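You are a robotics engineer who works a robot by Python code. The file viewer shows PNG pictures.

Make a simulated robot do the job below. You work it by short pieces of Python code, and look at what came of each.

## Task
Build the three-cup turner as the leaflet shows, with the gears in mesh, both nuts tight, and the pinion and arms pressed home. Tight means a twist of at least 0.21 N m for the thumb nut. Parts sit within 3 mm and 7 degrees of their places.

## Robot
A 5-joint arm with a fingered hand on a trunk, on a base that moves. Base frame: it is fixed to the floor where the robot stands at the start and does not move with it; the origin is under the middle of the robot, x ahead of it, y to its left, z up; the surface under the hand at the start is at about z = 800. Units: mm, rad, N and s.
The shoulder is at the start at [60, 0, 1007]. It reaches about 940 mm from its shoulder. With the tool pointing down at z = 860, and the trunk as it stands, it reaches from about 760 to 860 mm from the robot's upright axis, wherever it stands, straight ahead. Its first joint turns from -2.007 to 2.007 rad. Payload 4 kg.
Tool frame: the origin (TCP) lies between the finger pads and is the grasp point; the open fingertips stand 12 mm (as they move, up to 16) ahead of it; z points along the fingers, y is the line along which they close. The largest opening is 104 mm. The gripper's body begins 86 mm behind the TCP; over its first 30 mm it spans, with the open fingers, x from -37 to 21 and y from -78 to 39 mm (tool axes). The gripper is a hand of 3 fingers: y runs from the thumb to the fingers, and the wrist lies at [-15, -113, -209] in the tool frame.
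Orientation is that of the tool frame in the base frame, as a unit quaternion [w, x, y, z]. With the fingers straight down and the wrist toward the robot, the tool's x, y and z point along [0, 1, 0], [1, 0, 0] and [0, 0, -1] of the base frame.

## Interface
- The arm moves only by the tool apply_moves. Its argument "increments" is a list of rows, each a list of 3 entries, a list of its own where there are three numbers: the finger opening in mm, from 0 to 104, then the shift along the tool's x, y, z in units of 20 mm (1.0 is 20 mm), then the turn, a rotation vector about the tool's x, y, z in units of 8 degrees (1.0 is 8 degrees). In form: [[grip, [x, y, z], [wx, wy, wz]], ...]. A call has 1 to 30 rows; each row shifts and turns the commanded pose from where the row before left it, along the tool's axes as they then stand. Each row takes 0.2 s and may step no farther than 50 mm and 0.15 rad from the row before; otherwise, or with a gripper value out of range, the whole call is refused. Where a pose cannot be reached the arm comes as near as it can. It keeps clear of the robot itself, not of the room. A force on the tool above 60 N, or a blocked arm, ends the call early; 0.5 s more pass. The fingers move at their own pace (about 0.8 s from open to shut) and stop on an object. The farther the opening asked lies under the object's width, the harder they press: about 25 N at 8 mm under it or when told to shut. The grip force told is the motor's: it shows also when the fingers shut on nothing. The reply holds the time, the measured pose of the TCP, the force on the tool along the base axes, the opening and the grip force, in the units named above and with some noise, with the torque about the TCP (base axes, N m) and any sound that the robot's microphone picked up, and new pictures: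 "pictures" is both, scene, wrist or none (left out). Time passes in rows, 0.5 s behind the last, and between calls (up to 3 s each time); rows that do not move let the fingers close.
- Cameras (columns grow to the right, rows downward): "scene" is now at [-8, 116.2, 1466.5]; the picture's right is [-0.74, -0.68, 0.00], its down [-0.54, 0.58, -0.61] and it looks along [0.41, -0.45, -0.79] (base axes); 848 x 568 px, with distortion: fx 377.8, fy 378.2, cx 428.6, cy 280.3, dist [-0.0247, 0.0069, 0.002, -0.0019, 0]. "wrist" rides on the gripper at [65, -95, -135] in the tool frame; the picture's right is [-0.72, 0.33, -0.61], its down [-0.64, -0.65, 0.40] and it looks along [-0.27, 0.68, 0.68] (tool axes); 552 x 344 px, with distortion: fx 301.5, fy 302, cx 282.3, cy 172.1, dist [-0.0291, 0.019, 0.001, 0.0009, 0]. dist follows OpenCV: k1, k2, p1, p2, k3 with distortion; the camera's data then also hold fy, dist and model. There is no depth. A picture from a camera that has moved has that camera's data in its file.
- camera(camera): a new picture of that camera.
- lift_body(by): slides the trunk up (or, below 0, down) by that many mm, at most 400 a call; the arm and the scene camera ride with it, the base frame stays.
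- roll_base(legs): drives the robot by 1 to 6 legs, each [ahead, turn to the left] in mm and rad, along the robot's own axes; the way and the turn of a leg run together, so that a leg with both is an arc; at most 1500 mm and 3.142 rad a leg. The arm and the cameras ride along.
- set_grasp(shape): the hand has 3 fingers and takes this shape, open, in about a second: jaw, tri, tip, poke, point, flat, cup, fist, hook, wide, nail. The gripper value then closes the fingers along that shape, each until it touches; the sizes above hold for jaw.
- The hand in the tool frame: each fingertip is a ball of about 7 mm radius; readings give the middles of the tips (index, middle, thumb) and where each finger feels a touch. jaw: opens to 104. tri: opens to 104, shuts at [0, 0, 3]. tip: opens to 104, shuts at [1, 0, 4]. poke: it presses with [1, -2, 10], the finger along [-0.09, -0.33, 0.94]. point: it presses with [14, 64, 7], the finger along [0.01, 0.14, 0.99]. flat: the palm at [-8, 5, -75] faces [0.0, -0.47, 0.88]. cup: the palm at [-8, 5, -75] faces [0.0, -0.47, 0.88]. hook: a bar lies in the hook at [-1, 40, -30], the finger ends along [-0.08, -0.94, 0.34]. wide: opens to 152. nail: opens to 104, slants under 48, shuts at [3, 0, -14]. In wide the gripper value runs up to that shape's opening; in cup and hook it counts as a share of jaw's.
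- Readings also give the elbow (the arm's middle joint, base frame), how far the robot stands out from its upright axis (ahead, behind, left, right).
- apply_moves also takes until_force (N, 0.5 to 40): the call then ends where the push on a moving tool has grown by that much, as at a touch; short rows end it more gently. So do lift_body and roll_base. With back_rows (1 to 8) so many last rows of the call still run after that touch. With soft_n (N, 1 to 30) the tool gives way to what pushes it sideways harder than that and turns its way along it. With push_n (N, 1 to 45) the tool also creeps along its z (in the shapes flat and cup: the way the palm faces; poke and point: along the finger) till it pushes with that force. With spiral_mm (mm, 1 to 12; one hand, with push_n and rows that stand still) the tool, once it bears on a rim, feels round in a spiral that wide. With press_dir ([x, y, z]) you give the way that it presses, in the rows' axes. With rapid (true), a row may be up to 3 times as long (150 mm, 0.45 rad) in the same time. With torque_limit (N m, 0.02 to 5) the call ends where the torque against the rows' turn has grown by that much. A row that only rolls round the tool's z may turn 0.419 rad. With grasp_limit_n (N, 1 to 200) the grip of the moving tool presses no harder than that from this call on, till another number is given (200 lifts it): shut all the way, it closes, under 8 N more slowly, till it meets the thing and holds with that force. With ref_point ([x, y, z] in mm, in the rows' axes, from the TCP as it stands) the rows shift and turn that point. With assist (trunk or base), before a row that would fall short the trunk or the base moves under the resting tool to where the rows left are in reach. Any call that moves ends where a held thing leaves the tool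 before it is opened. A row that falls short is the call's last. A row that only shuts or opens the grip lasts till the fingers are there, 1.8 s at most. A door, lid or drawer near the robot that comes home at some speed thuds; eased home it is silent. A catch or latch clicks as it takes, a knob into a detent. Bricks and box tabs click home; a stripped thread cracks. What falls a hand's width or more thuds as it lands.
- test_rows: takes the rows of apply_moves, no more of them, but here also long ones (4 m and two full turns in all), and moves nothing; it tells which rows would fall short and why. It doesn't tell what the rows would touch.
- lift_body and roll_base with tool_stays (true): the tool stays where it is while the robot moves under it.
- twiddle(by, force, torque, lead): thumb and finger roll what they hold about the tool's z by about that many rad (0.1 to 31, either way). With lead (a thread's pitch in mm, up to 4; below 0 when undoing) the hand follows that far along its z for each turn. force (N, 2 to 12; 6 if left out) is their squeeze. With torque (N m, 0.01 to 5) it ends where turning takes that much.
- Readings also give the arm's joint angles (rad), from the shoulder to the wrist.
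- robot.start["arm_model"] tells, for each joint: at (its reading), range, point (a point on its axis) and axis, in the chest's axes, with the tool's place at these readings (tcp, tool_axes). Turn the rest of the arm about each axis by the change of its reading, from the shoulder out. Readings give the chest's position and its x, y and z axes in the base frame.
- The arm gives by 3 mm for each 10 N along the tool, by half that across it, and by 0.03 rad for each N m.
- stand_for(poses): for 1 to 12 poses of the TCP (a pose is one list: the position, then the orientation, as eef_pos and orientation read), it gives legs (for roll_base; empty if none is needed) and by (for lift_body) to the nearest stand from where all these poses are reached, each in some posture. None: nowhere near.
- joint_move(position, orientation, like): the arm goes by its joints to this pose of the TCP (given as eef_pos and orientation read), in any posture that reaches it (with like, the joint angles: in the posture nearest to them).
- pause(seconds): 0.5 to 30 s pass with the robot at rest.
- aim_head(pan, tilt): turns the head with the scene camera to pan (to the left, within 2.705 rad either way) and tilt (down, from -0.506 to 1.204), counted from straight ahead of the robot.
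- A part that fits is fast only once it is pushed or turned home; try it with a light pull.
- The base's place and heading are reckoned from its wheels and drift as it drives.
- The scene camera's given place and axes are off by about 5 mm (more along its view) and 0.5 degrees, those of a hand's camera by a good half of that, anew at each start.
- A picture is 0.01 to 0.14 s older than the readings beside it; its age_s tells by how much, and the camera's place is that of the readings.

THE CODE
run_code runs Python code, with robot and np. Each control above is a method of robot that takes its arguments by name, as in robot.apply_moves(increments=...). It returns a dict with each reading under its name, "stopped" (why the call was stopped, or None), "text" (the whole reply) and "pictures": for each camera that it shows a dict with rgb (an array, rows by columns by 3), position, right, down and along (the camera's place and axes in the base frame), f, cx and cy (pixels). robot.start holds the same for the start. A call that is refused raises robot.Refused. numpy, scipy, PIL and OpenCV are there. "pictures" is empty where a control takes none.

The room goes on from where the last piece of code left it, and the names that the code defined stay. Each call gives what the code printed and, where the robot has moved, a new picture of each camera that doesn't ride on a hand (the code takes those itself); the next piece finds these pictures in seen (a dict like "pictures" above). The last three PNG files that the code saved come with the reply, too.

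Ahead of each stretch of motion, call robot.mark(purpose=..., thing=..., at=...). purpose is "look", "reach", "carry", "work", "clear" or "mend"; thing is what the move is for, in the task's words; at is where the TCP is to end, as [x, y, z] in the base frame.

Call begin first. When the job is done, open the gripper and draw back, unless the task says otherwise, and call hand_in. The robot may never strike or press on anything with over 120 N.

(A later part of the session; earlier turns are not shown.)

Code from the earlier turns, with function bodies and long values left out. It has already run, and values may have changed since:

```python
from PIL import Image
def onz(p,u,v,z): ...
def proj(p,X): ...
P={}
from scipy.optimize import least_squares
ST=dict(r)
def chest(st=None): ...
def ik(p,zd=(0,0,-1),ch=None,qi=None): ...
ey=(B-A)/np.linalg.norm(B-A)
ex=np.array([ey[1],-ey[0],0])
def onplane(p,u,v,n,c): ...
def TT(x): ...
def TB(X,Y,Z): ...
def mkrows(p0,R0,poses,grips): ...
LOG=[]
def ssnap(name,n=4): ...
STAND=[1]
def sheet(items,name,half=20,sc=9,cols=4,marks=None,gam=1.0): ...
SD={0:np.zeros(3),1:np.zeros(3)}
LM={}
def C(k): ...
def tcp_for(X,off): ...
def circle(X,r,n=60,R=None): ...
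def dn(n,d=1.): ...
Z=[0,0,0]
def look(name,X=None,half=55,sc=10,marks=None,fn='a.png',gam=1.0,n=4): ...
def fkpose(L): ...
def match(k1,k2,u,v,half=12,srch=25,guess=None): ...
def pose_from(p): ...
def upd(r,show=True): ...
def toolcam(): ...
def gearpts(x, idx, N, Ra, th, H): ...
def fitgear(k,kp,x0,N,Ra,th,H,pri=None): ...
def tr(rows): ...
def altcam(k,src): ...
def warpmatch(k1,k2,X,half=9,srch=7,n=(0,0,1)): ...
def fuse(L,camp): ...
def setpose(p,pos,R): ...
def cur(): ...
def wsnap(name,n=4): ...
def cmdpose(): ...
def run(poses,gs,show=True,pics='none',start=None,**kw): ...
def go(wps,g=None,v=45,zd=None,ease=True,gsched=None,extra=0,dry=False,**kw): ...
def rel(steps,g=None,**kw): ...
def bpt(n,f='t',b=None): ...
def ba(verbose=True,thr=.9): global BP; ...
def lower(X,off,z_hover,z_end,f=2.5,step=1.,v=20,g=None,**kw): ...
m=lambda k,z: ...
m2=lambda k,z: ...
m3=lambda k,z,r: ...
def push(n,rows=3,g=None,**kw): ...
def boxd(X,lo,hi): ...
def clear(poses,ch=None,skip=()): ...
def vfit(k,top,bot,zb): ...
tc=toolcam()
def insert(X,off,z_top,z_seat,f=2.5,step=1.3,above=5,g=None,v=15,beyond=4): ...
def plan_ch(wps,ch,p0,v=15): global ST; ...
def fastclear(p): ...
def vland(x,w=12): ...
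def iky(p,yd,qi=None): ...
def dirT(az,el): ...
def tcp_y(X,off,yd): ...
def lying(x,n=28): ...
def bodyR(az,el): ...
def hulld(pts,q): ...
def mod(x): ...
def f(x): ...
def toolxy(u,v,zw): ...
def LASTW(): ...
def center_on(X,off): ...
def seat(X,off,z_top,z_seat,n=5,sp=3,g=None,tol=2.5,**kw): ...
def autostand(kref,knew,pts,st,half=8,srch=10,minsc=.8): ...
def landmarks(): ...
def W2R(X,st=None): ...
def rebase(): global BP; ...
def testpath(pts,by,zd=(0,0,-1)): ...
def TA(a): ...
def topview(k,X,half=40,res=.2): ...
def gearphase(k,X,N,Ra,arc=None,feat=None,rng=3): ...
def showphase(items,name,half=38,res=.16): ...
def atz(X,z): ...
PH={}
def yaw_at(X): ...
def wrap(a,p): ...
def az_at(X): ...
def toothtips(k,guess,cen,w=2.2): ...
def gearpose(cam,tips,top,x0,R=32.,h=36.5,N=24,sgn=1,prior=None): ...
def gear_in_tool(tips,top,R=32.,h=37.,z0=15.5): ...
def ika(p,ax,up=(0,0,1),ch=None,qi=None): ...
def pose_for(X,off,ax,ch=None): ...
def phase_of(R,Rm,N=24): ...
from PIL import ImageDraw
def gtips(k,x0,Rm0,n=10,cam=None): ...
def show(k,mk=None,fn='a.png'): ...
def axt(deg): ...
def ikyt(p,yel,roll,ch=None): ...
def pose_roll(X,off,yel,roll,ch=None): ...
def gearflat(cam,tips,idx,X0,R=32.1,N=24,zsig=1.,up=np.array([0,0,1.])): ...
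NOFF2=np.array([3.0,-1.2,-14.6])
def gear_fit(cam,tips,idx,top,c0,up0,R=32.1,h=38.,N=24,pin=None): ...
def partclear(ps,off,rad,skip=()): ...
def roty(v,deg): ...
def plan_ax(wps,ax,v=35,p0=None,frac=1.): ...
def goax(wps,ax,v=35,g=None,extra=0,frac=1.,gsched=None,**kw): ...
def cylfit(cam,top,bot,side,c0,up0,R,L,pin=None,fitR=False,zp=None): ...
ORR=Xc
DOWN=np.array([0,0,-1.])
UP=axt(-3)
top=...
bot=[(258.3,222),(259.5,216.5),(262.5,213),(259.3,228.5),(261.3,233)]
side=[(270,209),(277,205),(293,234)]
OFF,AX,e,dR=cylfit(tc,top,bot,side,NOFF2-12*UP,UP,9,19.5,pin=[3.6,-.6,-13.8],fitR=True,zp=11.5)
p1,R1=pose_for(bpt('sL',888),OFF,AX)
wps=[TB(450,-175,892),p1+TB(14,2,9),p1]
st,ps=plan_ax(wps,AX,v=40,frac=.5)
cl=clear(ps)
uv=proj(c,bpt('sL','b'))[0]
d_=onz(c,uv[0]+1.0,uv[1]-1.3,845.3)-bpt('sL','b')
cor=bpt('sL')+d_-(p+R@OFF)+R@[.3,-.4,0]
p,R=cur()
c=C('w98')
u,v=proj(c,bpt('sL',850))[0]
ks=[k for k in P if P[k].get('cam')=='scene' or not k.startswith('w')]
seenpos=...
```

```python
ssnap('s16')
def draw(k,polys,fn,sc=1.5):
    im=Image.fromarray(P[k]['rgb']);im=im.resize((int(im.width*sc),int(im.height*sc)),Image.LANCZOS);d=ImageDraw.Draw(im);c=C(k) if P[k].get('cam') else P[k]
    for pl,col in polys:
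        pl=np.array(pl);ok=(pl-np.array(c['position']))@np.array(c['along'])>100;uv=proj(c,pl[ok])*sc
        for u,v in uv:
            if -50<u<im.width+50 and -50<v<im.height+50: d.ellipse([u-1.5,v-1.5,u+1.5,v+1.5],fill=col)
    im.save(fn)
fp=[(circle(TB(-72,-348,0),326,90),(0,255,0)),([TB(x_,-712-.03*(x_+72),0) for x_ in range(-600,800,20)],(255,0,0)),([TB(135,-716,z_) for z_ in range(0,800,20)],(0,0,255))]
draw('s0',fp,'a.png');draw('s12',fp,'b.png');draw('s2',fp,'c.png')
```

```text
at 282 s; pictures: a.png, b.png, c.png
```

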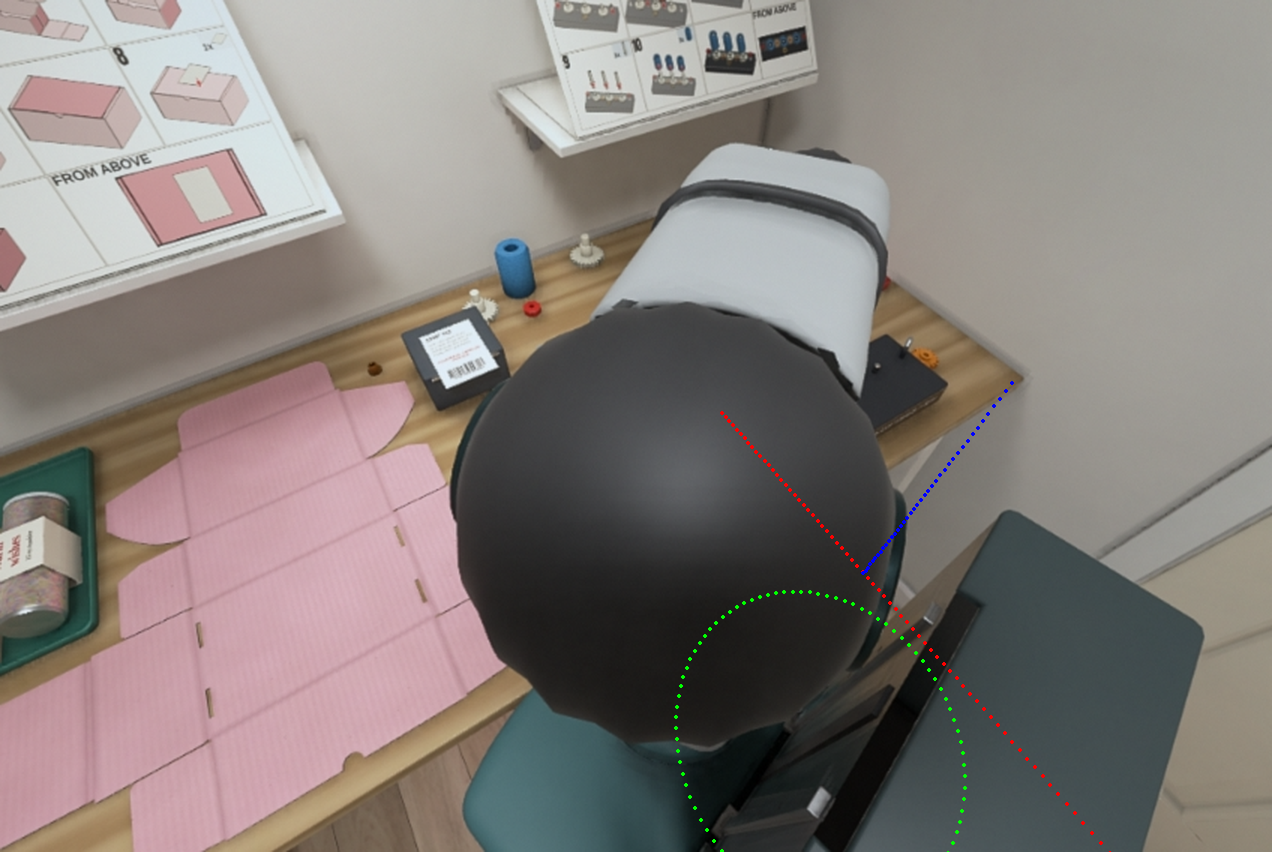

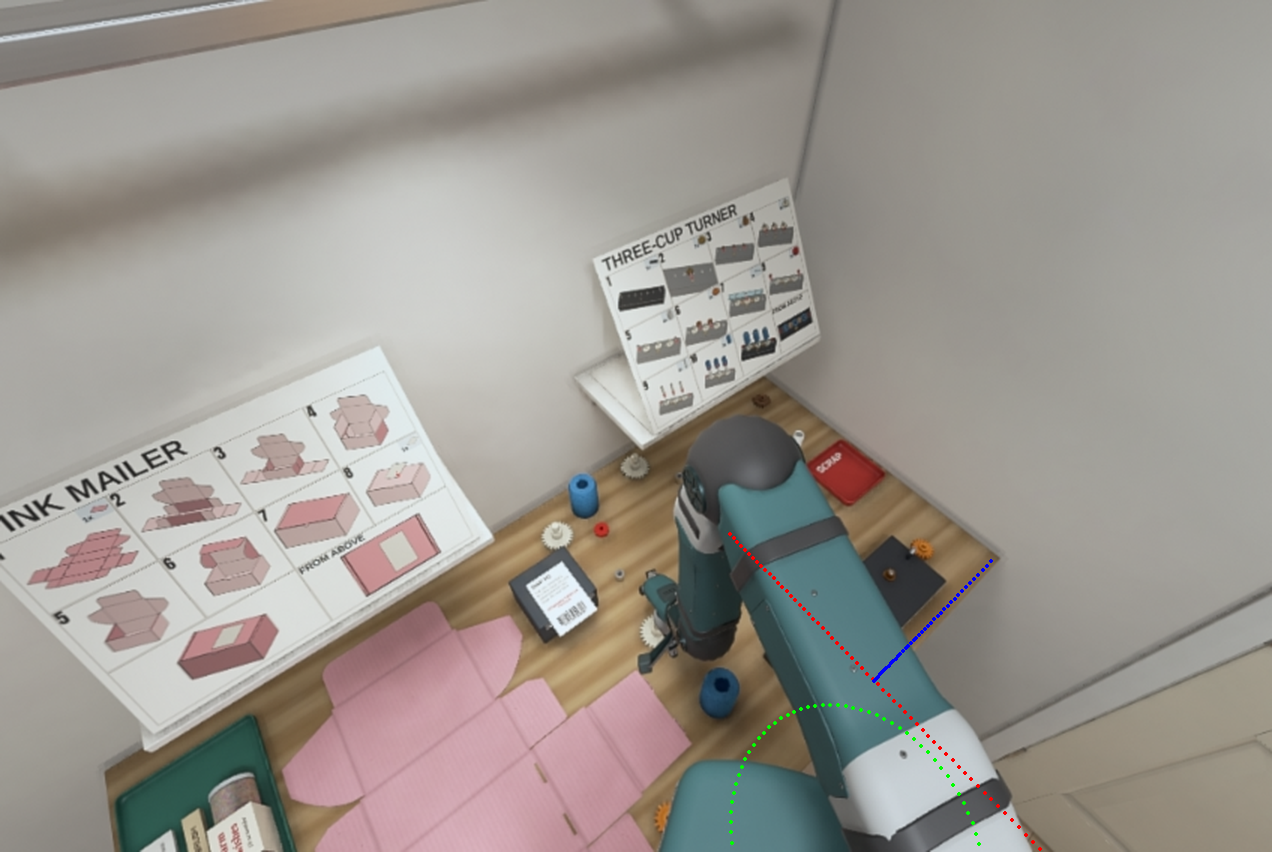

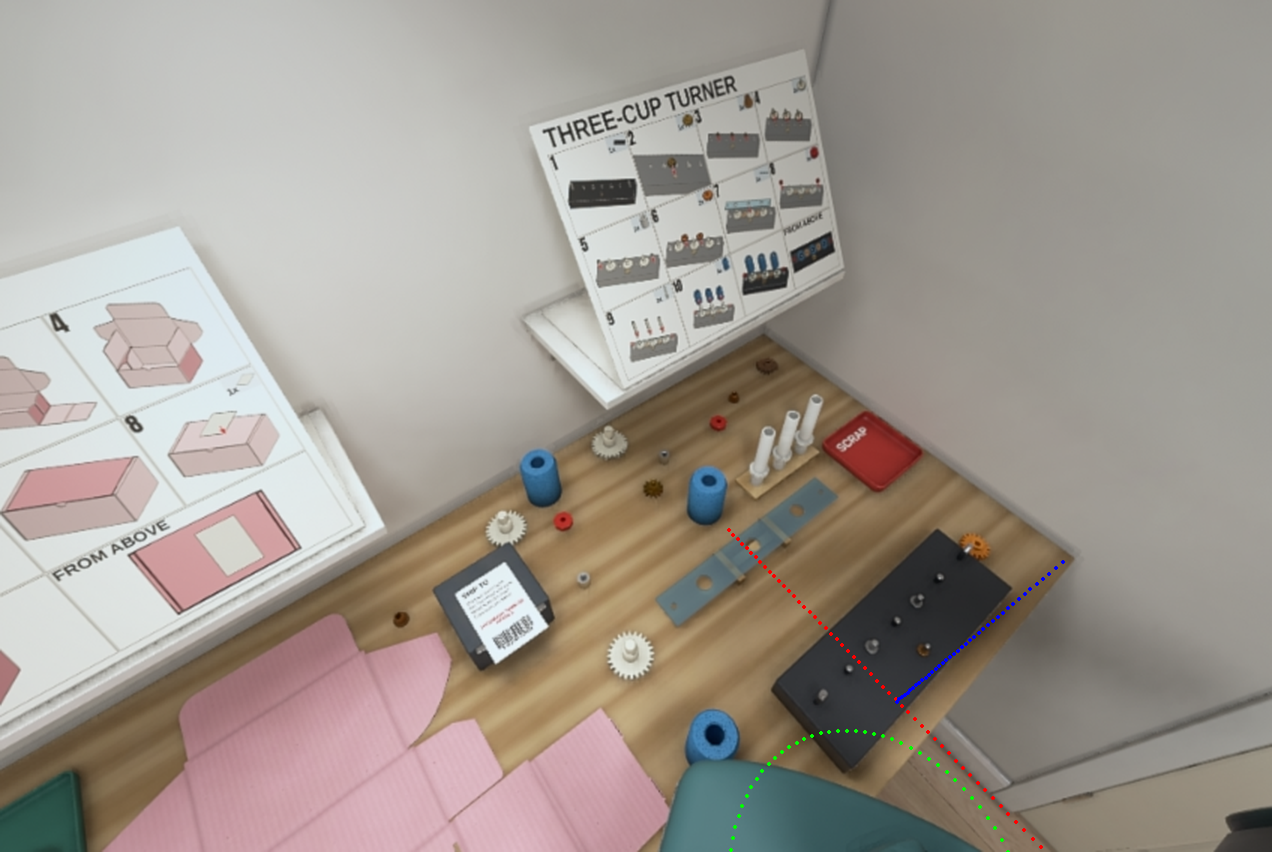

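```python
sheet([('s0',610,320),('w81',420,300),('s16',590,490),('s15',610,440)],'a.png',half=45,sc=6,cols=2,gam=.8)
ims=[Image.fromarray(P[k]['rgb']) for k in ('w48','w49','w50','w51')];out=Image.new('RGB',(1104,688))
for i,im in enumerate(ims): out.paste(im,((i%2)*552,(i//2)*344))
out.save('b.png')
print([ (L.get('clock'),L.get('stands out')) for L in LOG][:12]);print(min(L['stands out'][0] for L in LOG if 'stands out' in L));print({k:v for k,v in robot.start.items() if k not in('pictures','text','arm_model')})
```

```text
[(3.5, [286.0, 286.0, 326.0, 428.0]), (7.2, [286.0, 286.0, 326.0, 429.0]), (9.0, [286.0, 286.0, 326.0, 429.0]), (9.9, [286.0, 286.0, 326.0, 428.0]), (12.8, [521.0, 286.0, 326.0, 326.0]), (15.6, [544.0, 286.0, 385.0, 326.0]), (17.3, [599.0, 286.0, 423.0, 326.0]), (17.8, [600.0, 286.0, 423.0, 326.0]), (18.8, [587.0, 286.0, 411.0, 326.0]), (19.3, [588.0, 286.0, 413.0, 326.0]), (20.8, [589.0, 286.0, 413.0, 326.0]), (22.2, [588.0, 286.0, 411.0, 326.0])]
286.0
{'stopped': None, 'clock': 0.0, 'eef_pos': [218.4, -350.9, 1019.1], 'orientation': [0.0, 0.982, 0.187, 0.003], 'contact_force': [0.0, -1.2, 0.4], 'ft_torque': [-0.04, 0.0, -0.02], 'opening': 103.6, 'gripper_force': 0.1, 'shape': 'jaw', 'fingertips': [[5.9, 58.1, 2.7], [-11.2, 58.5, 3.2], [0.2, -58.8, 1.4]], 'joint angles': [1.187, -0.307, 0.0, 2.306, 0.0, 0.497, 0.01], 'elbow': [34.8, 61.3, 1343.0], 'trunk travel left (down, up)': [-520.0, 470.0], 'robot x, y, heading': [-0.5, 0.1, -0.002], 'stands out': [286.0, 286.0, 326.0, 429.0], 'chest position': [0.5, -0.2, 1007.6], 'chest axes': [[1.0, 0.0, 0.0], [0.0, 1.0, 0.0], [0.0, 0.0, 1.0]], 'head pan, tilt': [-0.827, 0.915]}
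at 282 s; pictures: a.png, b.png
```

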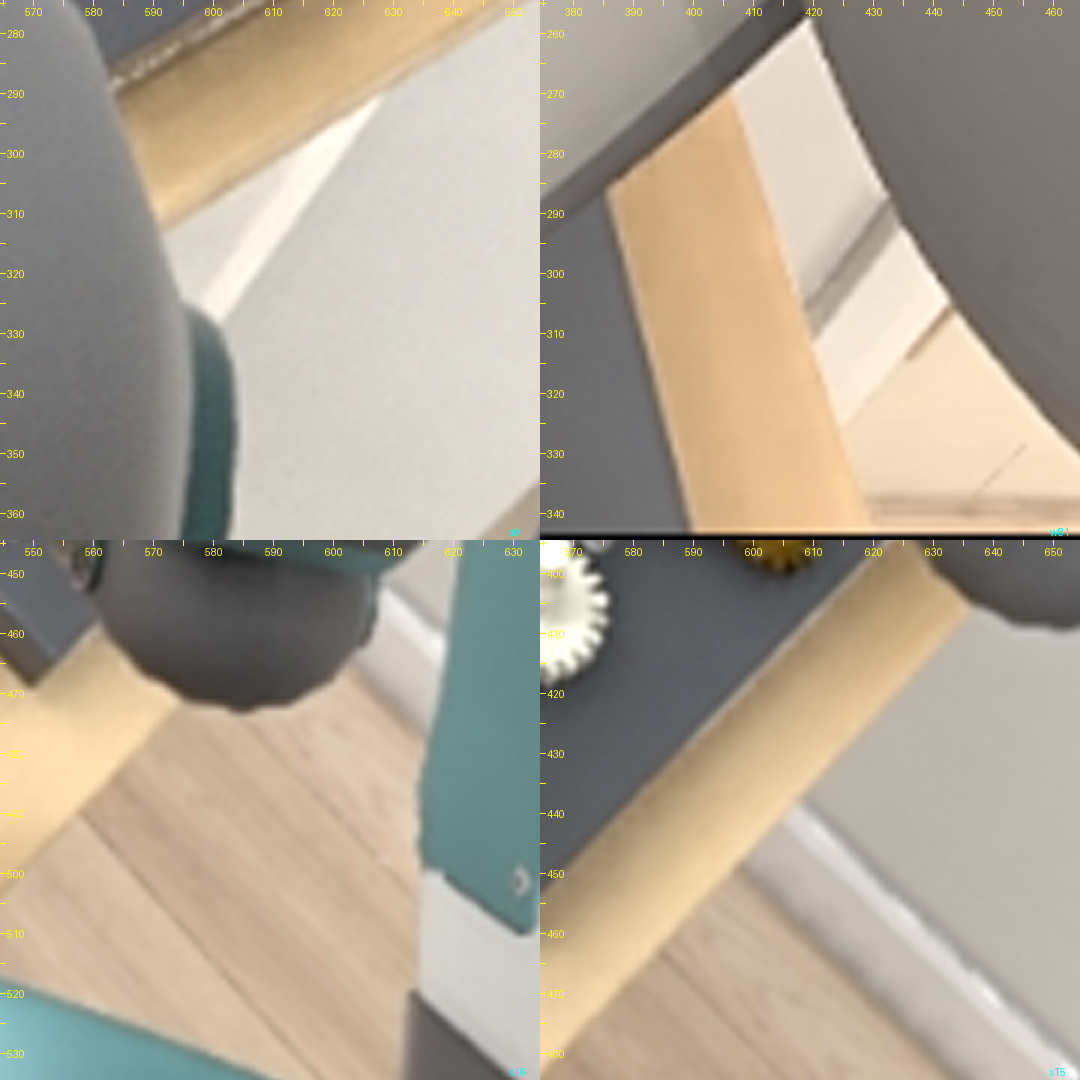

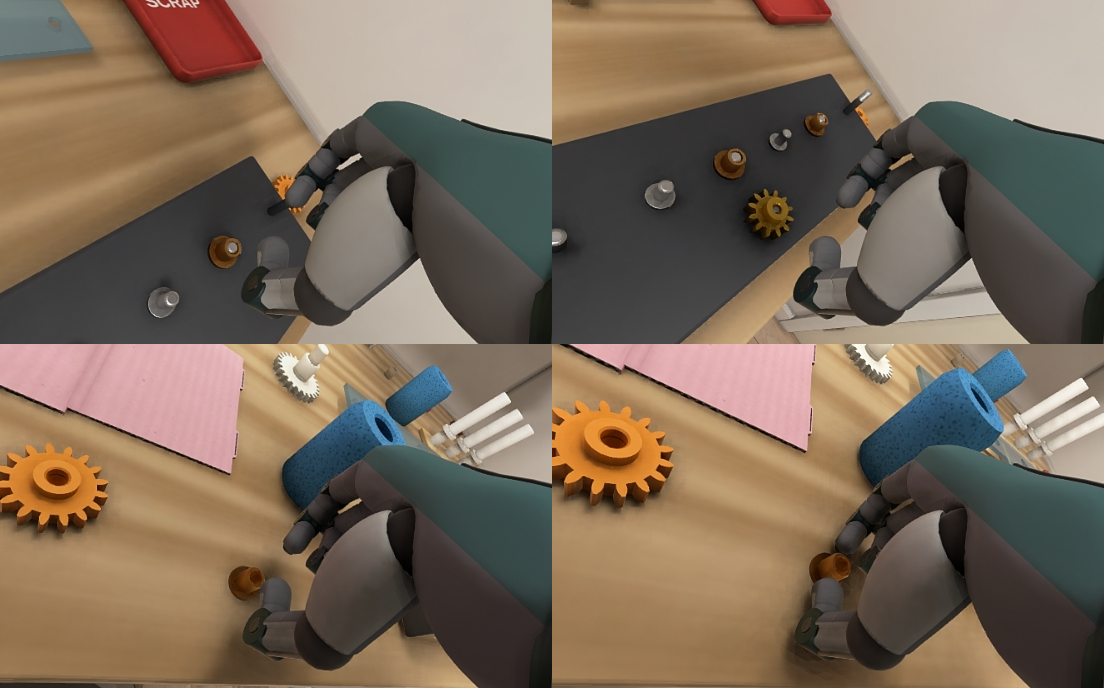

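```python
c=C('s15');print('baseboard foot',[TT(onz(c,u,v,0)).round() for u,v in [(598,449),(637,484)]])
c=C('s2');print('baseboard foot s2',[TT(onz(c,u/1.5,v/1.5,0)).round() for u,v in [(935,733),(1000,797)]],'door frame foot',[TT(onz(c,u/1.5,v/1.5,0)).round() for u,v in [(1000,800),(1018,812)]])
c=C('s0')
for (u,v) in [(628,290.5),(602,328),(612,302),(597,323),(592,313)]:
    print((u,v),[TT(onplane(c,u,v,ey,Y_)).round().tolist() for Y_ in (-720,-680,-640)])
sheet([('w50',56,140),('w51',60,103)],'a.png',half=62,sc=6)
```

```text
baseboard foot [array([ 106., -716.,    0.]), array([ -77., -722.,   -0.])]
baseboard foot s2 [array([  28., -727.,    0.]), array([-150., -725.,    0.])] door frame foot [array([-153., -720.,    0.]), array([-193., -730.,    0.])]
(628, 290.5) [[177.0, -720.0, 583.0], [167.0, -680.0, 625.0], [157.0, -640.0, 668.0]]
(602, 328) [[175.0, -720.0, 372.0], [165.0, -680.0, 425.0], [155.0, -640.0, 477.0]]
(612, 302) [[196.0, -720.0, 501.0], [185.0, -680.0, 547.0], [174.0, -640.0, 593.0]]
(597, 323) [[198.0, -720.0, 373.0], [186.0, -680.0, 426.0], [175.0, -640.0, 478.0]]
(592, 313) [[229.0, -720.0, 394.0], [216.0, -680.0, 446.0], [204.0, -640.0, 497.0]]
at 282 s; pictures: a.png
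```

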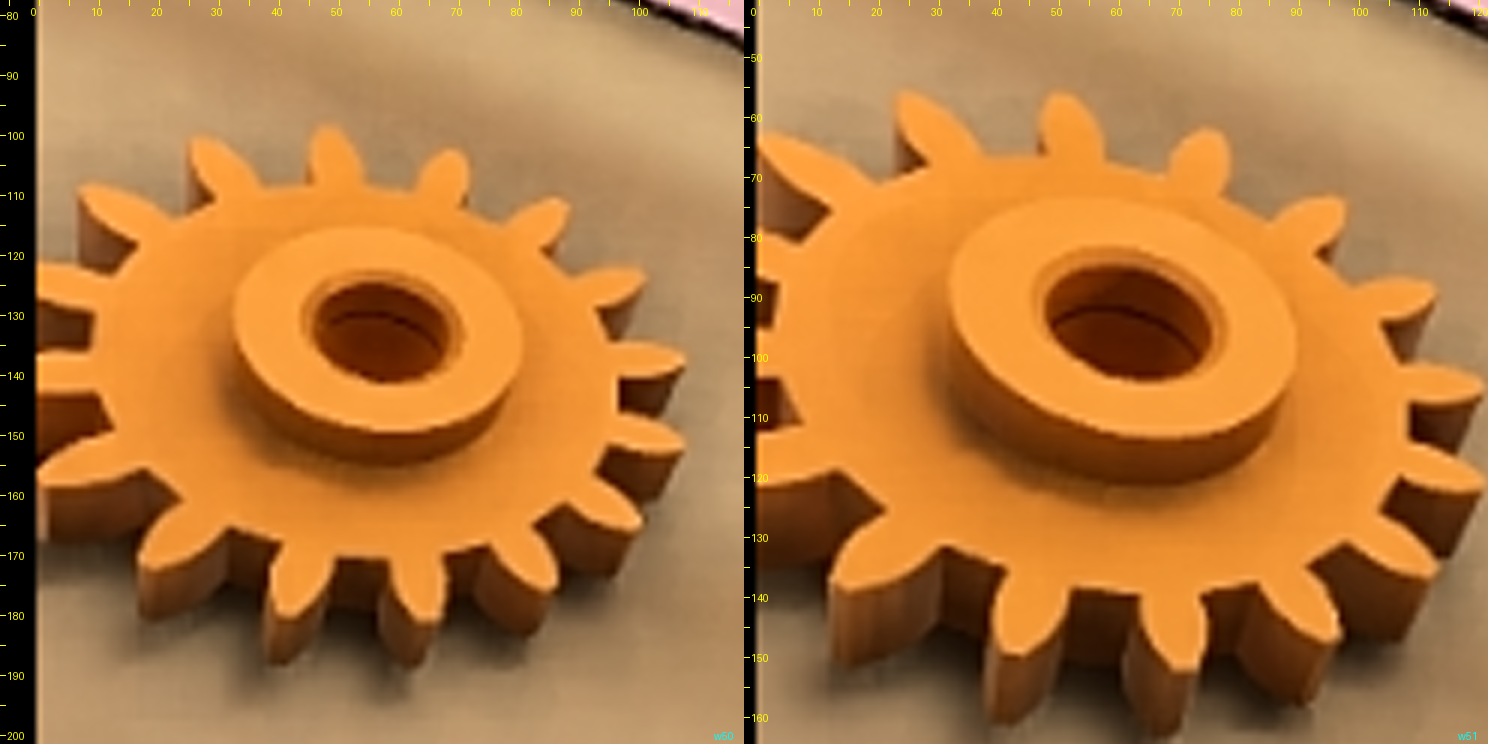

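```python
robot.mark(purpose='look',thing='floor by the robot base',at=cur()[0].tolist())
r=robot.aim_head(pan=2.7,tilt=1.2);upd(r);ssnap('s17')
c0,Rc0=chest();ax_=np.array([c0[0],c0[1],0])
sq=[ax_+Rc0@[x_,y_,200] for t in np.linspace(-1,1,30) for x_,y_ in ((286*t,286),(-286,286*t))]
draw('s17',[(circle(ax_+[0,0,200],286,90),(0,255,0)),(sq,(255,0,0))],'a.png');print(TT(np.array(P['s17']['position'])))
```

```text
clock: 284.1 | eef_pos: [179.5, -287.8, 908.4] | contact_force: [0.0, 0.7, -0.6] | ft_torque: [-0.01, -0.01, -0.02] | opening: 25.2 | gripper_force: 0.1 | fingertips: [[3.2, 19.6, -14.4], [-9.3, -4.3, -46.8], [2.7, -19.8, -14.7]] | joint angles: [-0.14, 0.967, 0.0, 2.464, 0.0, -0.946, -0.019]
[ 105.34  285.3  1745.4 ]
at 284 s; pictures: scene, a.png
```

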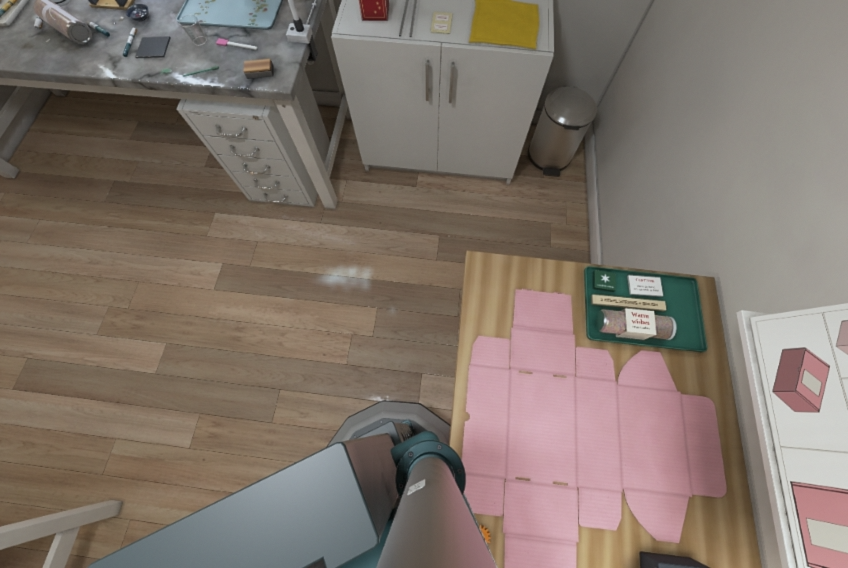

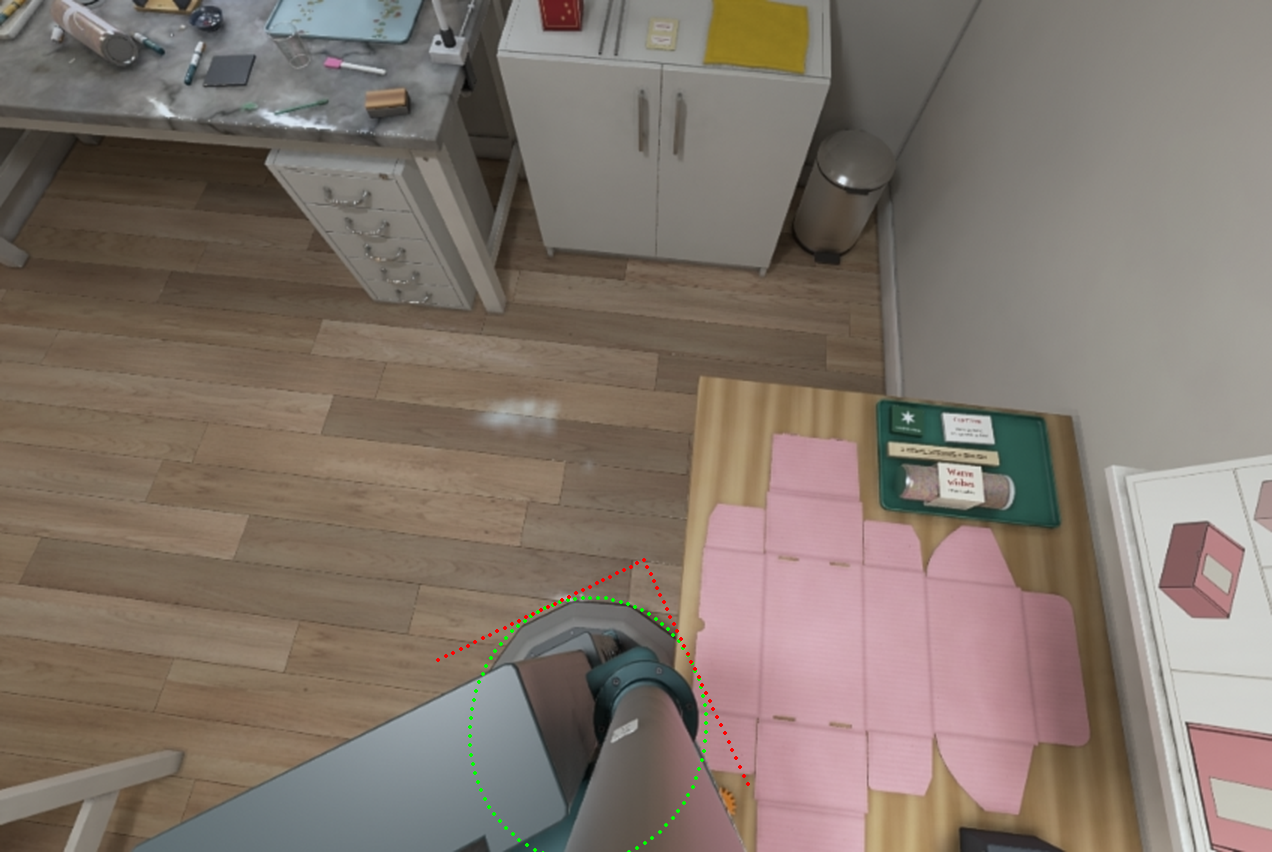

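```python
c=C('s17')
for uv in [(120,507),(50,560),(0,535)]: print(uv,[TT(onz(c,*uv,z_)).round().tolist() for z_ in (0,450,900)])
sheet([('s17',65,510)],'a.png',half=65,sc=6)
# idler size
tA=np.array([(107.3,137.5),(101,123),(88,111),(69,102.5),(48,98.5),(26,100.5),(7,109)]);tB=np.array([(0.5,157),(17.5,171.5),(41,180.3),(65,181),(85.5,175),(100,164.5),(107.3,151.5)])
c50=C('w50');Xc,ph,res,a0=gearflat(c50,np.r_[tA,tB],list(range(7))+list(range(9,16)),atz(LM['idl2'],809.7),R=22,N=16,zsig=3);print(TT(Xc),ph,np.abs(res).max());ID2=Xc;PH['idl2']=ph
for h_ in (4,5,6):
    uv=proj(c50,circle(Xc+[0,0,h_],9,72));print(h_,uv.min(0),uv.max(0),proj(c50,circle(Xc,9,72)).max(0))
print('seen top ellipse u 32.7..80.5, v 115.2..149.2; foot v 155')
```

```text
(120, 507) [[-1108.0, -133.0, 0.0], [-794.0, -25.0, 450.0], [-480.0, 84.0, 900.0]]
(50, 560) [[-1311.0, -331.0, 0.0], [-945.0, -171.0, 450.0], [-578.0, -11.0, 900.0]]
(0, 535) [[-1546.0, -268.0, 0.0], [-1118.0, -125.0, 450.0], [-691.0, 19.0, 900.0]]
[231.79  77.68 810.26] 2.2263612793285574 0.7111949072341588
4 [ 31.9  117.28] [ 79.95 151.44] [ 78.73 155.34]
5 [ 31.99 116.15] [ 80.27 150.44] [ 78.73 155.34]
6 [ 32.08 115.  ] [ 80.58 149.43] [ 78.73 155.34]
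seen top ellipse u 32.7..80.5, v 115.2..149.2; foot v 155
at 284 s; pictures: a.png
```

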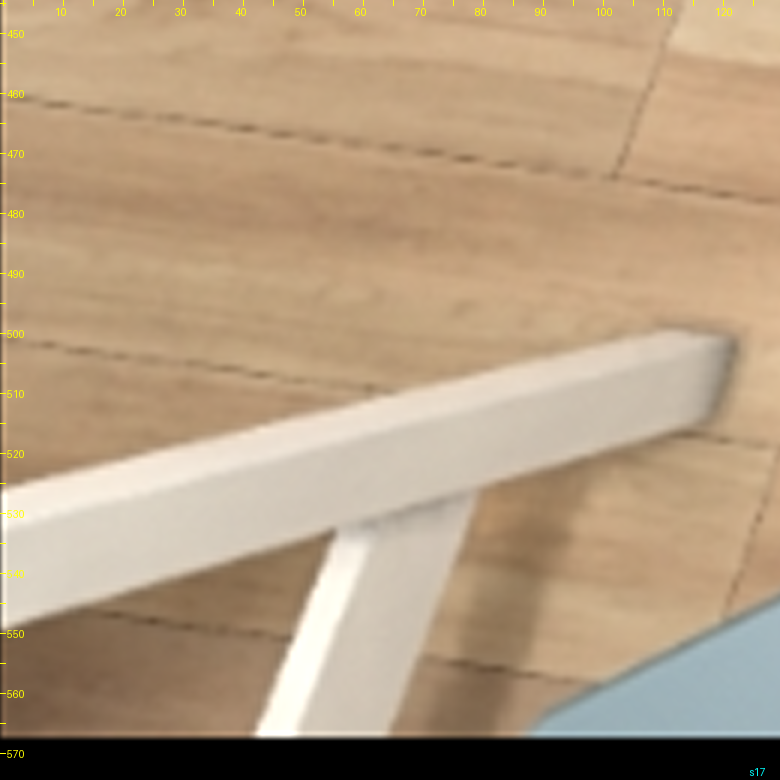

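```python
c0,Rc0=chest();ax_=np.array([c0[0],c0[1],0]);c=P['s17'];c00=P['s0']
for z_ in (1100,1200,1250,1300,1350,1400,1500):
    print(z_,'s17 corners',[(Rc0.T@(onz(c,u,v,z_)-ax_))[:2].round().tolist() for u,v in [(345,443),(378,530),(100,560)]],'s0',[onz(c00,u,v,z_)[:2].round().tolist() for u,v in [(670,340),(802,420),(763,567)]])
for z_ in (100,200,300,600,1100): print(z_,'foot',[(Rc0.T@(onz(c,u,v,z_)-ax_))[:2].round().tolist() for u,v in [(390,435),(358,432),(385,420),(415,425)]])
sheet([('s17',395,470)],'a.png',half=80,sc=6,gam=.8);print(SD)
```

```text
1100 s17 corners [[-148.0, 69.0], [-17.0, 71.0], [-153.0, -306.0]] s0 [[-69.0, -212.0], [-200.0, -213.0], [-202.0, -62.0]]
1200 s17 corners [[-143.0, 89.0], [-32.0, 90.0], [-147.0, -228.0]] s0 [[-53.0, -122.0], [-147.0, -123.0], [-149.0, -13.0]]
1250 s17 corners [[-140.0, 99.0], [-39.0, 100.0], [-144.0, -189.0]] s0 [[-44.0, -77.0], [-121.0, -78.0], [-123.0, 11.0]]
1300 s17 corners [[-137.0, 109.0], [-47.0, 110.0], [-140.0, -150.0]] s0 [[-36.0, -33.0], [-95.0, -33.0], [-96.0, 35.0]]
1350 s17 corners [[-134.0, 119.0], [-54.0, 120.0], [-137.0, -111.0]] s0 [[-27.0, 12.0], [-69.0, 12.0], [-70.0, 60.0]]
1400 s17 corners [[-132.0, 129.0], [-61.0, 130.0], [-134.0, -72.0]] s0 [[-19.0, 57.0], [-43.0, 57.0], [-43.0, 84.0]]
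1500 s17 corners [[-126.0, 149.0], [-76.0, 149.0], [-128.0, 6.0]] s0 [[-2.0, 146.0], [10.0, 146.0], [10.0, 132.0]]
100 foot [[-153.0, 45.0], [-219.0, -68.0], [-214.0, 49.0], [-144.0, 151.0]]
200 foot [[-151.0, 54.0], [-212.0, -52.0], [-208.0, 58.0], [-142.0, 154.0]]
300 foot [[-148.0, 63.0], [-206.0, -36.0], [-202.0, 67.0], [-140.0, 157.0]]
600 foot [[-141.0, 91.0], [-187.0, 13.0], [-183.0, 94.0], [-135.0, 165.0]]
1100 foot [[-129.0, 138.0], [-154.0, 93.0], [-153.0, 139.0], [-125.0, 180.0]]
{0: array([  0.09,   2.48, -29.11]), 1: array([-0.28,  0.88, -1.51]), 2: array([0., 0., 0.])}
at 284 s; pictures: a.png
```

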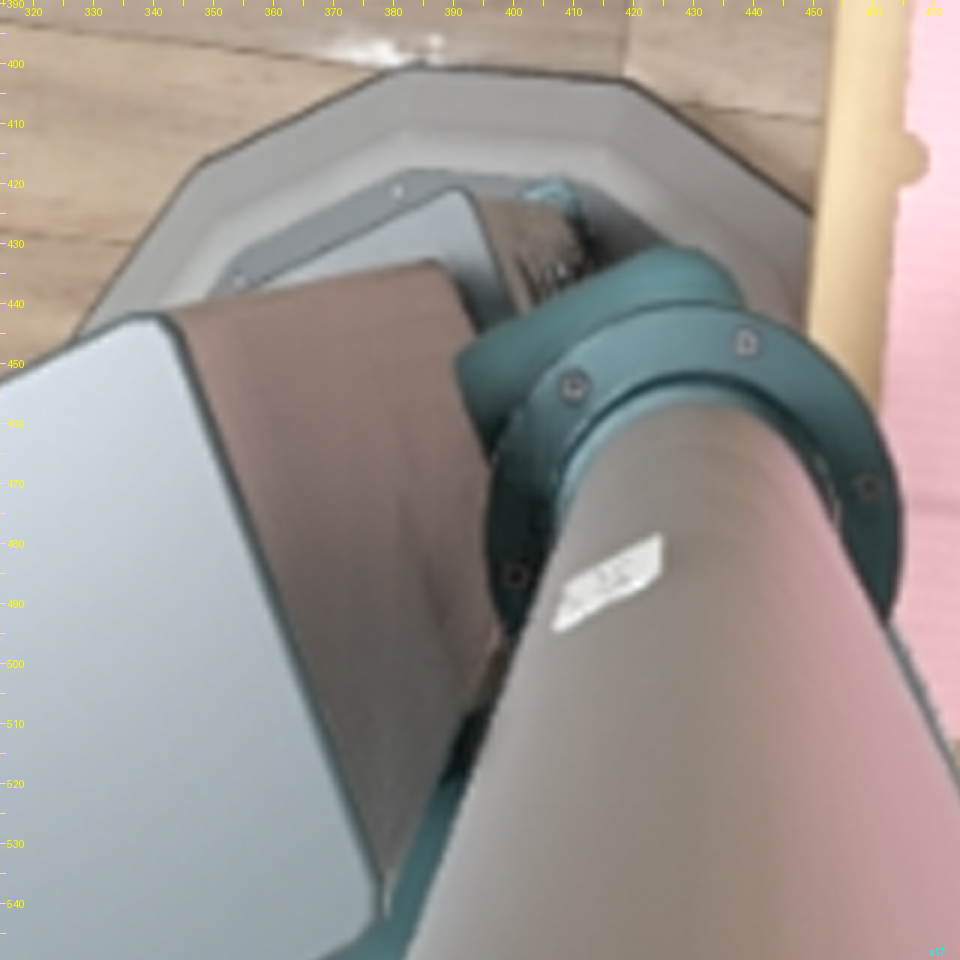

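```python
c=C('s17');print('table edge',[TT(onz(c,u,v,799.7)).round().tolist() for u,v in [(449.5,440),(452,395),(466,252)]])
def rpose():
    c0,Rc0=chest();a=TT(c0)[:2];f=TT(Rc0[:,0]);return np.array([a[0],a[1],np.degrees(np.arctan2(f[1],f[0]))])
def drive(P0,legs,n=20):
    x,y,h=P0;out=[]
    for L_,t_ in legs:
        for i in range(n):
            hm=np.radians(h+t_/n/2);x+=L_/n*np.cos(hm);y+=L_/n*np.sin(hm);h+=t_/n;out.append((x,y,h))
    return np.array(out)
def rpt(tr_,x_,y_): h=np.radians(tr_[:,2]);return np.c_[tr_[:,0]+x_*np.cos(h)-y_*np.sin(h),tr_[:,1]+x_*np.sin(h)+y_*np.cos(h)]
P0=rpose();print(P0)
def errs(S):
    az=lambda X:np.degrees(np.arctan2(X[1]-S[1],X[0]-S[0])-np.arcsin((15.1+3)/np.hypot(X[0]-S[0],X[1]-S[1])))
    return wrap(PH['idl2']+az(TT(bpt('iR')))-az(TT(ID2))-5.8,22.5),wrap(PH['orR']+az(TT(bpt('iL')))-az(TT(ORR))-5.8,22.5),az(np.array([465,-336])),az(TT(ORR))
for S in [(-130,-336),(-120,-336),(-140,-336),(-130,-326),(-130,-346)]: print(S,np.round(errs(S),1))
S3=np.array([-130,-336.]);H3=-28.;A3=S3-60*np.array([np.cos(np.radians(H3)),np.sin(np.radians(H3))])
o=least_squares(lambda x:drive(P0,[(0,-43),(x[0],x[1])])[-1,:2]-A3,[435,-22]);LEGS=[(0,-43),tuple(o.x),(0,H3-P0[2]+43-o.x[1])];print(LEGS)
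tr_=drive(P0,LEGS);print(tr_[-1],'column max X',rpt(tr_,-142,97)[:,0].max(),rpt(tr_,-40,97)[:,0].max(),'min Y body',tr_[:,1].min()-286,'hand',rpt(tr_,60-15,485).min(0),rpt(tr_,60-15,485).max(0))
c0,Rc0=chest();ph_=c0+Rc0@[60-15,430,0];ph_[2]=965;print(TT(ph_))
st,ps=plan_ax([TB(330,-130,950),ph_],DOWN,v=48);print(len(ps),clear(ps),robot.test_rows(increments=mkrows(*st,ps,25))['text'][:200])
```

```text
table edge [[158.0, 259.0, 800.0], [157.0, 359.0, 800.0], [170.0, 737.0, 800.0]]
[ -7.87  87.98 -59.55]
(-130, -336) [ -0.1   0.2  -1.7 -39. ]
(-120, -336) [ -1.3   0.9  -1.8 -39.8]
(-140, -336) [  1.1  -0.5  -1.7 -38.2]
(-130, -326) [ -0.8  -0.4  -2.7 -39.9]
(-130, -346) [  0.6   0.7  -0.8 -38. ]
[(0, -43), (np.float64(435.6367794120063), np.float64(-22.630743283231524)), (0, np.float64(97.17919387874285))]
[-182.98 -307.83  -28.  ] column max X 117.6601973332842 95.49915568053045 min Y body -593.8317062328468 hand [  84.45 -624.04] [479.18 278.31]
[385.62 267.12 965.  ]
15 {} would fall short: row 9, 10, 11, 12, 13, 14, 15 (row 9: the arm would meet the robot's body; short by 39.0 mm and 0.105 rad; another posture of the arm reaches the last pose; with assist the robot loo
at 284 s; pictures: scene
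```

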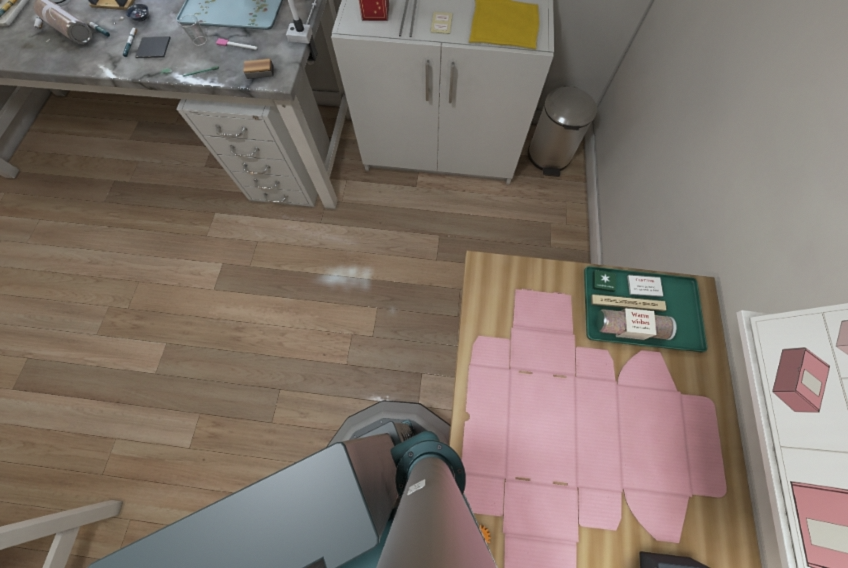

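```python
def feas(azrel,r_,z_,by=None,ax=DOWN):
    """is a pose (azimuth from the heading, radius, height, trunk) free? via test_rows along an arc"""
    c0,Rc0=chest();byn=c0[2]-1007;by=byn if by is None else by;st=cmdpose()[:2];sh_=c0+Rc0@[60,0,0]
    def P_(a,rr,zz): p=sh_+Rc0@[rr*np.cos(np.radians(a)),rr*np.sin(np.radians(a)),0];p[2]=zz-(by-byn);return p,ika(p,ax)[1]
    ps=[P_(10,520,950+by-byn)]+[P_(a,520,950+by-byn) for a in np.linspace(10,azrel,5)[1:]]+[P_(azrel,r_,z_)]
    t=robot.test_rows(increments=mkrows(*st,ps,25))['text'];return 'ok' if t.startswith('every') else t[17:90]
for a,r_,z_ in [(60,430,965),(77,430,965),(77,500,965),(77,550,965),(77,550,802),(92,500,965),(92,550,965),(77,480,930),(70,480,930),(50,430,930)]: print(a,r_,z_,feas(a,r_,z_))
print('3b')
for by in (300,350,400,470):
    print(by,[feas(a,r_,z_,by)[:40] for a,r_,z_ in [(28,281,860),(28,281,910),(58,330,880),(0,315,880),(28,281,1045),(48,303,1045)]])
```

```text
60 430 965 ok
77 430 965 ok
77 500 965 ok
77 550 965 ok
77 550 802 ok
92 500 965 ok
92 550 965 ok
77 480 930 ok
70 480 930 ok
50 430 930 ok
3b
300 ['ok', ' row 6 (row 6: joint 3 at its end (1 is ', ' row 6 (row 6: the arm would meet the ro', 'ok', ' row 6 (row 6: joint 3 at its end (1 is ', ' row 6 (row 6: joint 3 at its end (1 is ']
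350 ['ok', 'ok', 'ok', 'ok', ' row 6 (row 6: joint 3 at its end (1 is ', ' row 6 (row 6: joint 3 at its end (1 is ']
400 ['ok', 'ok', 'ok', 'ok', ' row 6 (row 6: joint 3 at its end (1 is ', ' row 6 (row 6: joint 3 at its end (1 is ']
470 ['ok', 'ok', 'ok', 'ok', 'ok', 'ok']
at 284 s; pictures: scene
```

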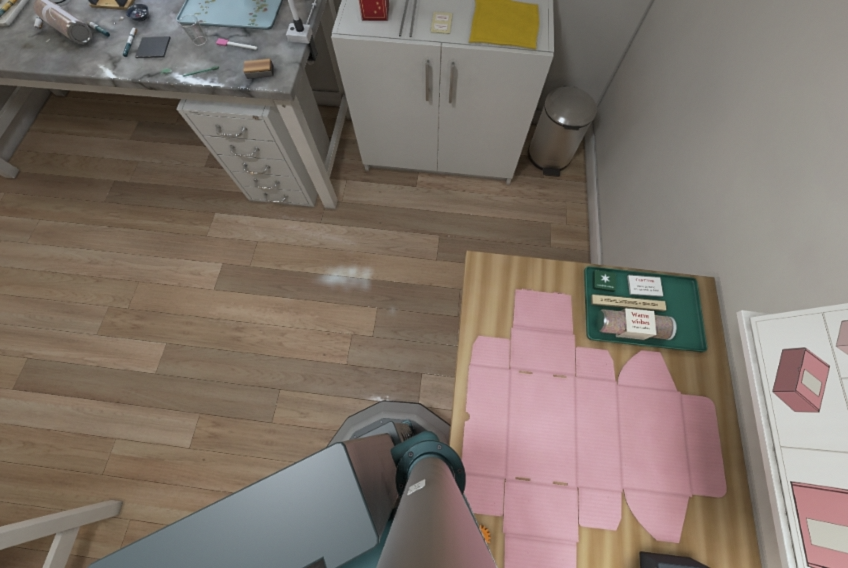

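```python
c0,Rc0=chest();ph_=c0+Rc0@[60+15,450,0];ph_[2]=960
wps=[TB(345,-235,935),TB(455,-60,958),ph_];st,ps=plan_ax(wps,DOWN,v=49);t=robot.test_rows(increments=mkrows(*st,ps,25))['text'][:200];print(len(ps),clear(ps),t)
if t.startswith('every'):
    robot.mark(purpose='reach',thing='idler',at=atz(ID2,802).tolist())
    r=goax(wps,DOWN,v=49,g=28)
    r=robot.aim_head(pan=0.1,tilt=1.0);upd(r);ssnap('s18')
```

```text
15 {'sL': (37, 1, [274.0, -236.0, 915.0])} every row is in reach
fingertips at the last pose, as now bent (base frame): [[490.0, 135.0, 974.0], [469.0, 118.0, 1007.0], [451.0, 127.0, 975.0]]
clock: 287.5 | eef_pos: [472.0, 126.3, 962.7] | contact_force: [-0.3, 0.4, 1.3] | ft_torque: [-0.01, 0.0, 0.01] | opening: 28.1 | gripper_force: 0.1 | fingertips: [[2.2, 21.3, -14.1], [-9.3, -4.3, -46.8], [1.8, -22.0, -14.7]] | joint angles: [-1.499, 0.778, 0.0, 2.264, 0.0, -0.548, -0.009] | joints allow a turn about the tool's z of: [0.0, 0.0]
  at [420.04 250.7  962.13] moved [168.58 479.42  53.79] vs cmd [ 1.98 -0.69  2.13] rot err [-0.1  -0.34 -0.08] 
clock: 290.2 | eef_pos: [472.0, 128.2, 961.6] | contact_force: [-0.5, -0.3, -0.5] | ft_torque: [-0.02, 0.01, -0.02] | opening: 28.1 | gripper_force: 0.0 | fingertips: [[2.2, 21.3, -14.1], [-9.3, -4.3, -46.8], [1.8, -22.0, -14.7]] | joint angles: [-1.501, 0.78, 0.0, 2.264, 0.0, -0.55, -0.005]
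at 290 s; pictures: scene
```

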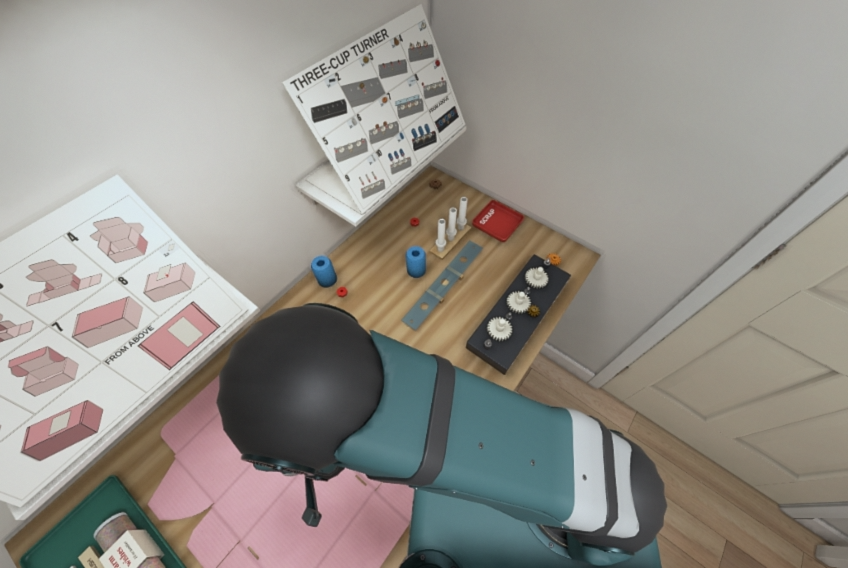

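```python
A3b=A3+115*np.array([np.cos(np.radians(H3)),np.sin(np.radians(H3))])
draw('s18',[(circle(TB(*A3,0),326,90),(0,255,0)),(circle(TB(*A3b,0),326,90),(255,255,0))],'a.png')
c=C('s18');print([TT(onz(c,u,v,0)).round().tolist() for u,v in [(545,355),(590,385),(605,390),(783,510),(800,545),(820,560)]])
```

```text
[[93.0, -721.0, 0.0], [-147.0, -712.0, 0.0], [-214.0, -731.0, 0.0], [-993.0, -696.0, 0.0], [-1067.0, -608.0, 0.0], [-1137.0, -601.0, -0.0]]
at 290 s; pictures: a.png
```

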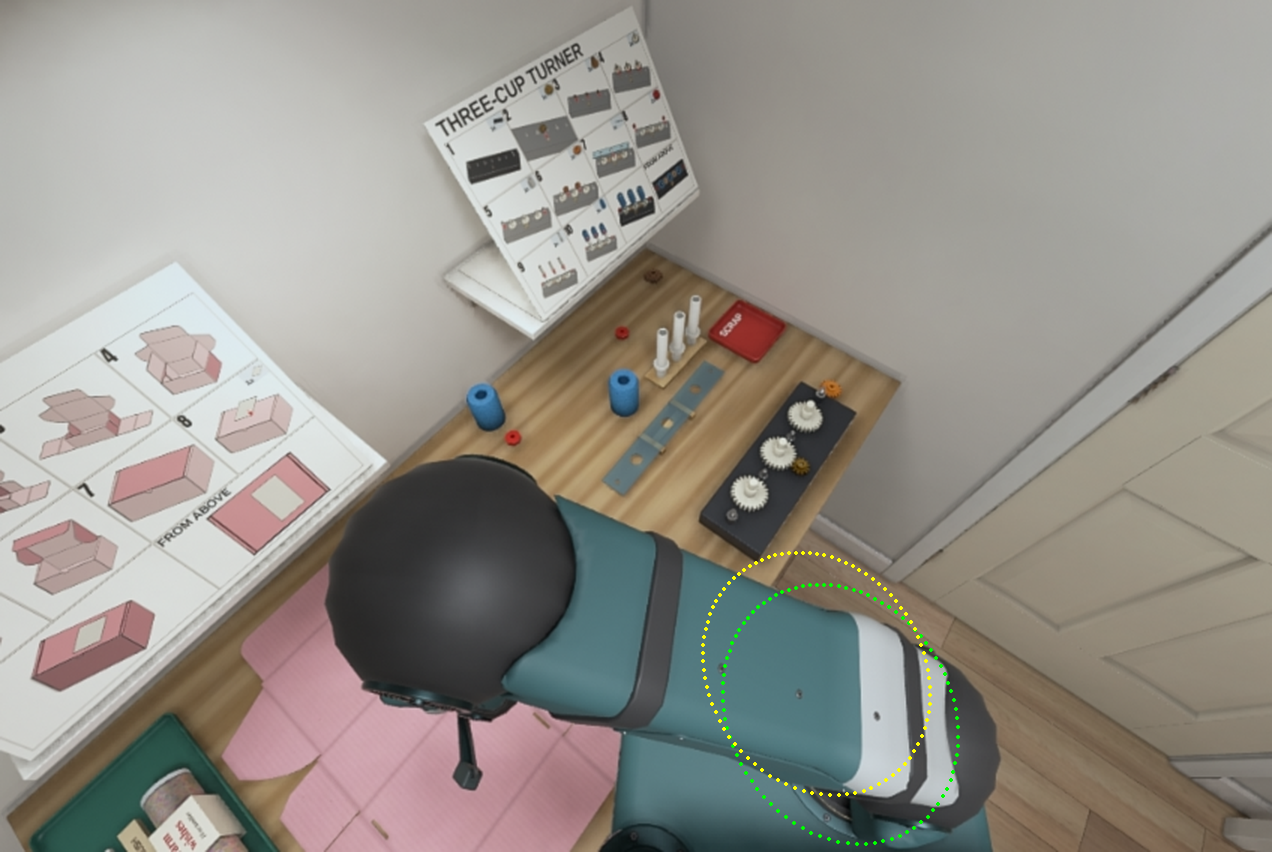

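```python
robot.mark(purpose='reach',thing='idler',at=atz(ID2,802).tolist())
r=robot.roll_base(legs=[[float(L_),float(np.radians(t_)/.979)] for L_,t_ in LEGS]);upd(r);print(r['stopped'],rpose())
STAND[0]=3;SD[3]=np.zeros(3);ssnap('s19')
mk=[bpt(n,896) for n in ('aL','aM','aR')]+[bpt('sL'),bpt('sR'),LM['nutL'],LM['nutR'],LM['foam1'],LM['foam2'],LM['foam3'],LM['arm1'],atz(ORR,815.7),atz(ID2,815.7)]
show('s19',mk)
```

```text
clock: 296.8 | eef_pos: [383.2, -184.7, 962.1] | contact_force: [0.9, 0.3, 0.5] | ft_torque: [-0.02, -0.01, 0.01] | opening: 28.1 | gripper_force: 0.1 | fingertips: [[2.2, 21.3, -14.1], [-9.3, -4.3, -46.8], [1.8, -22.0, -14.7]] | joint angles: [-1.501, 0.778, 0.0, 2.262, 0.0, -0.548, 0.002] | stops so far: 1 | stopped in leg 1: the robot was blocked (the scanner: something stands in the base's way); the commanded pose is now the measured one
stopped in leg 1: the robot was blocked (the scanner: something stands in the base's way); the commanded pose is now the measured one [  -7.65   87.94 -101.12]
at 297 s; pictures: scene, a.png
```

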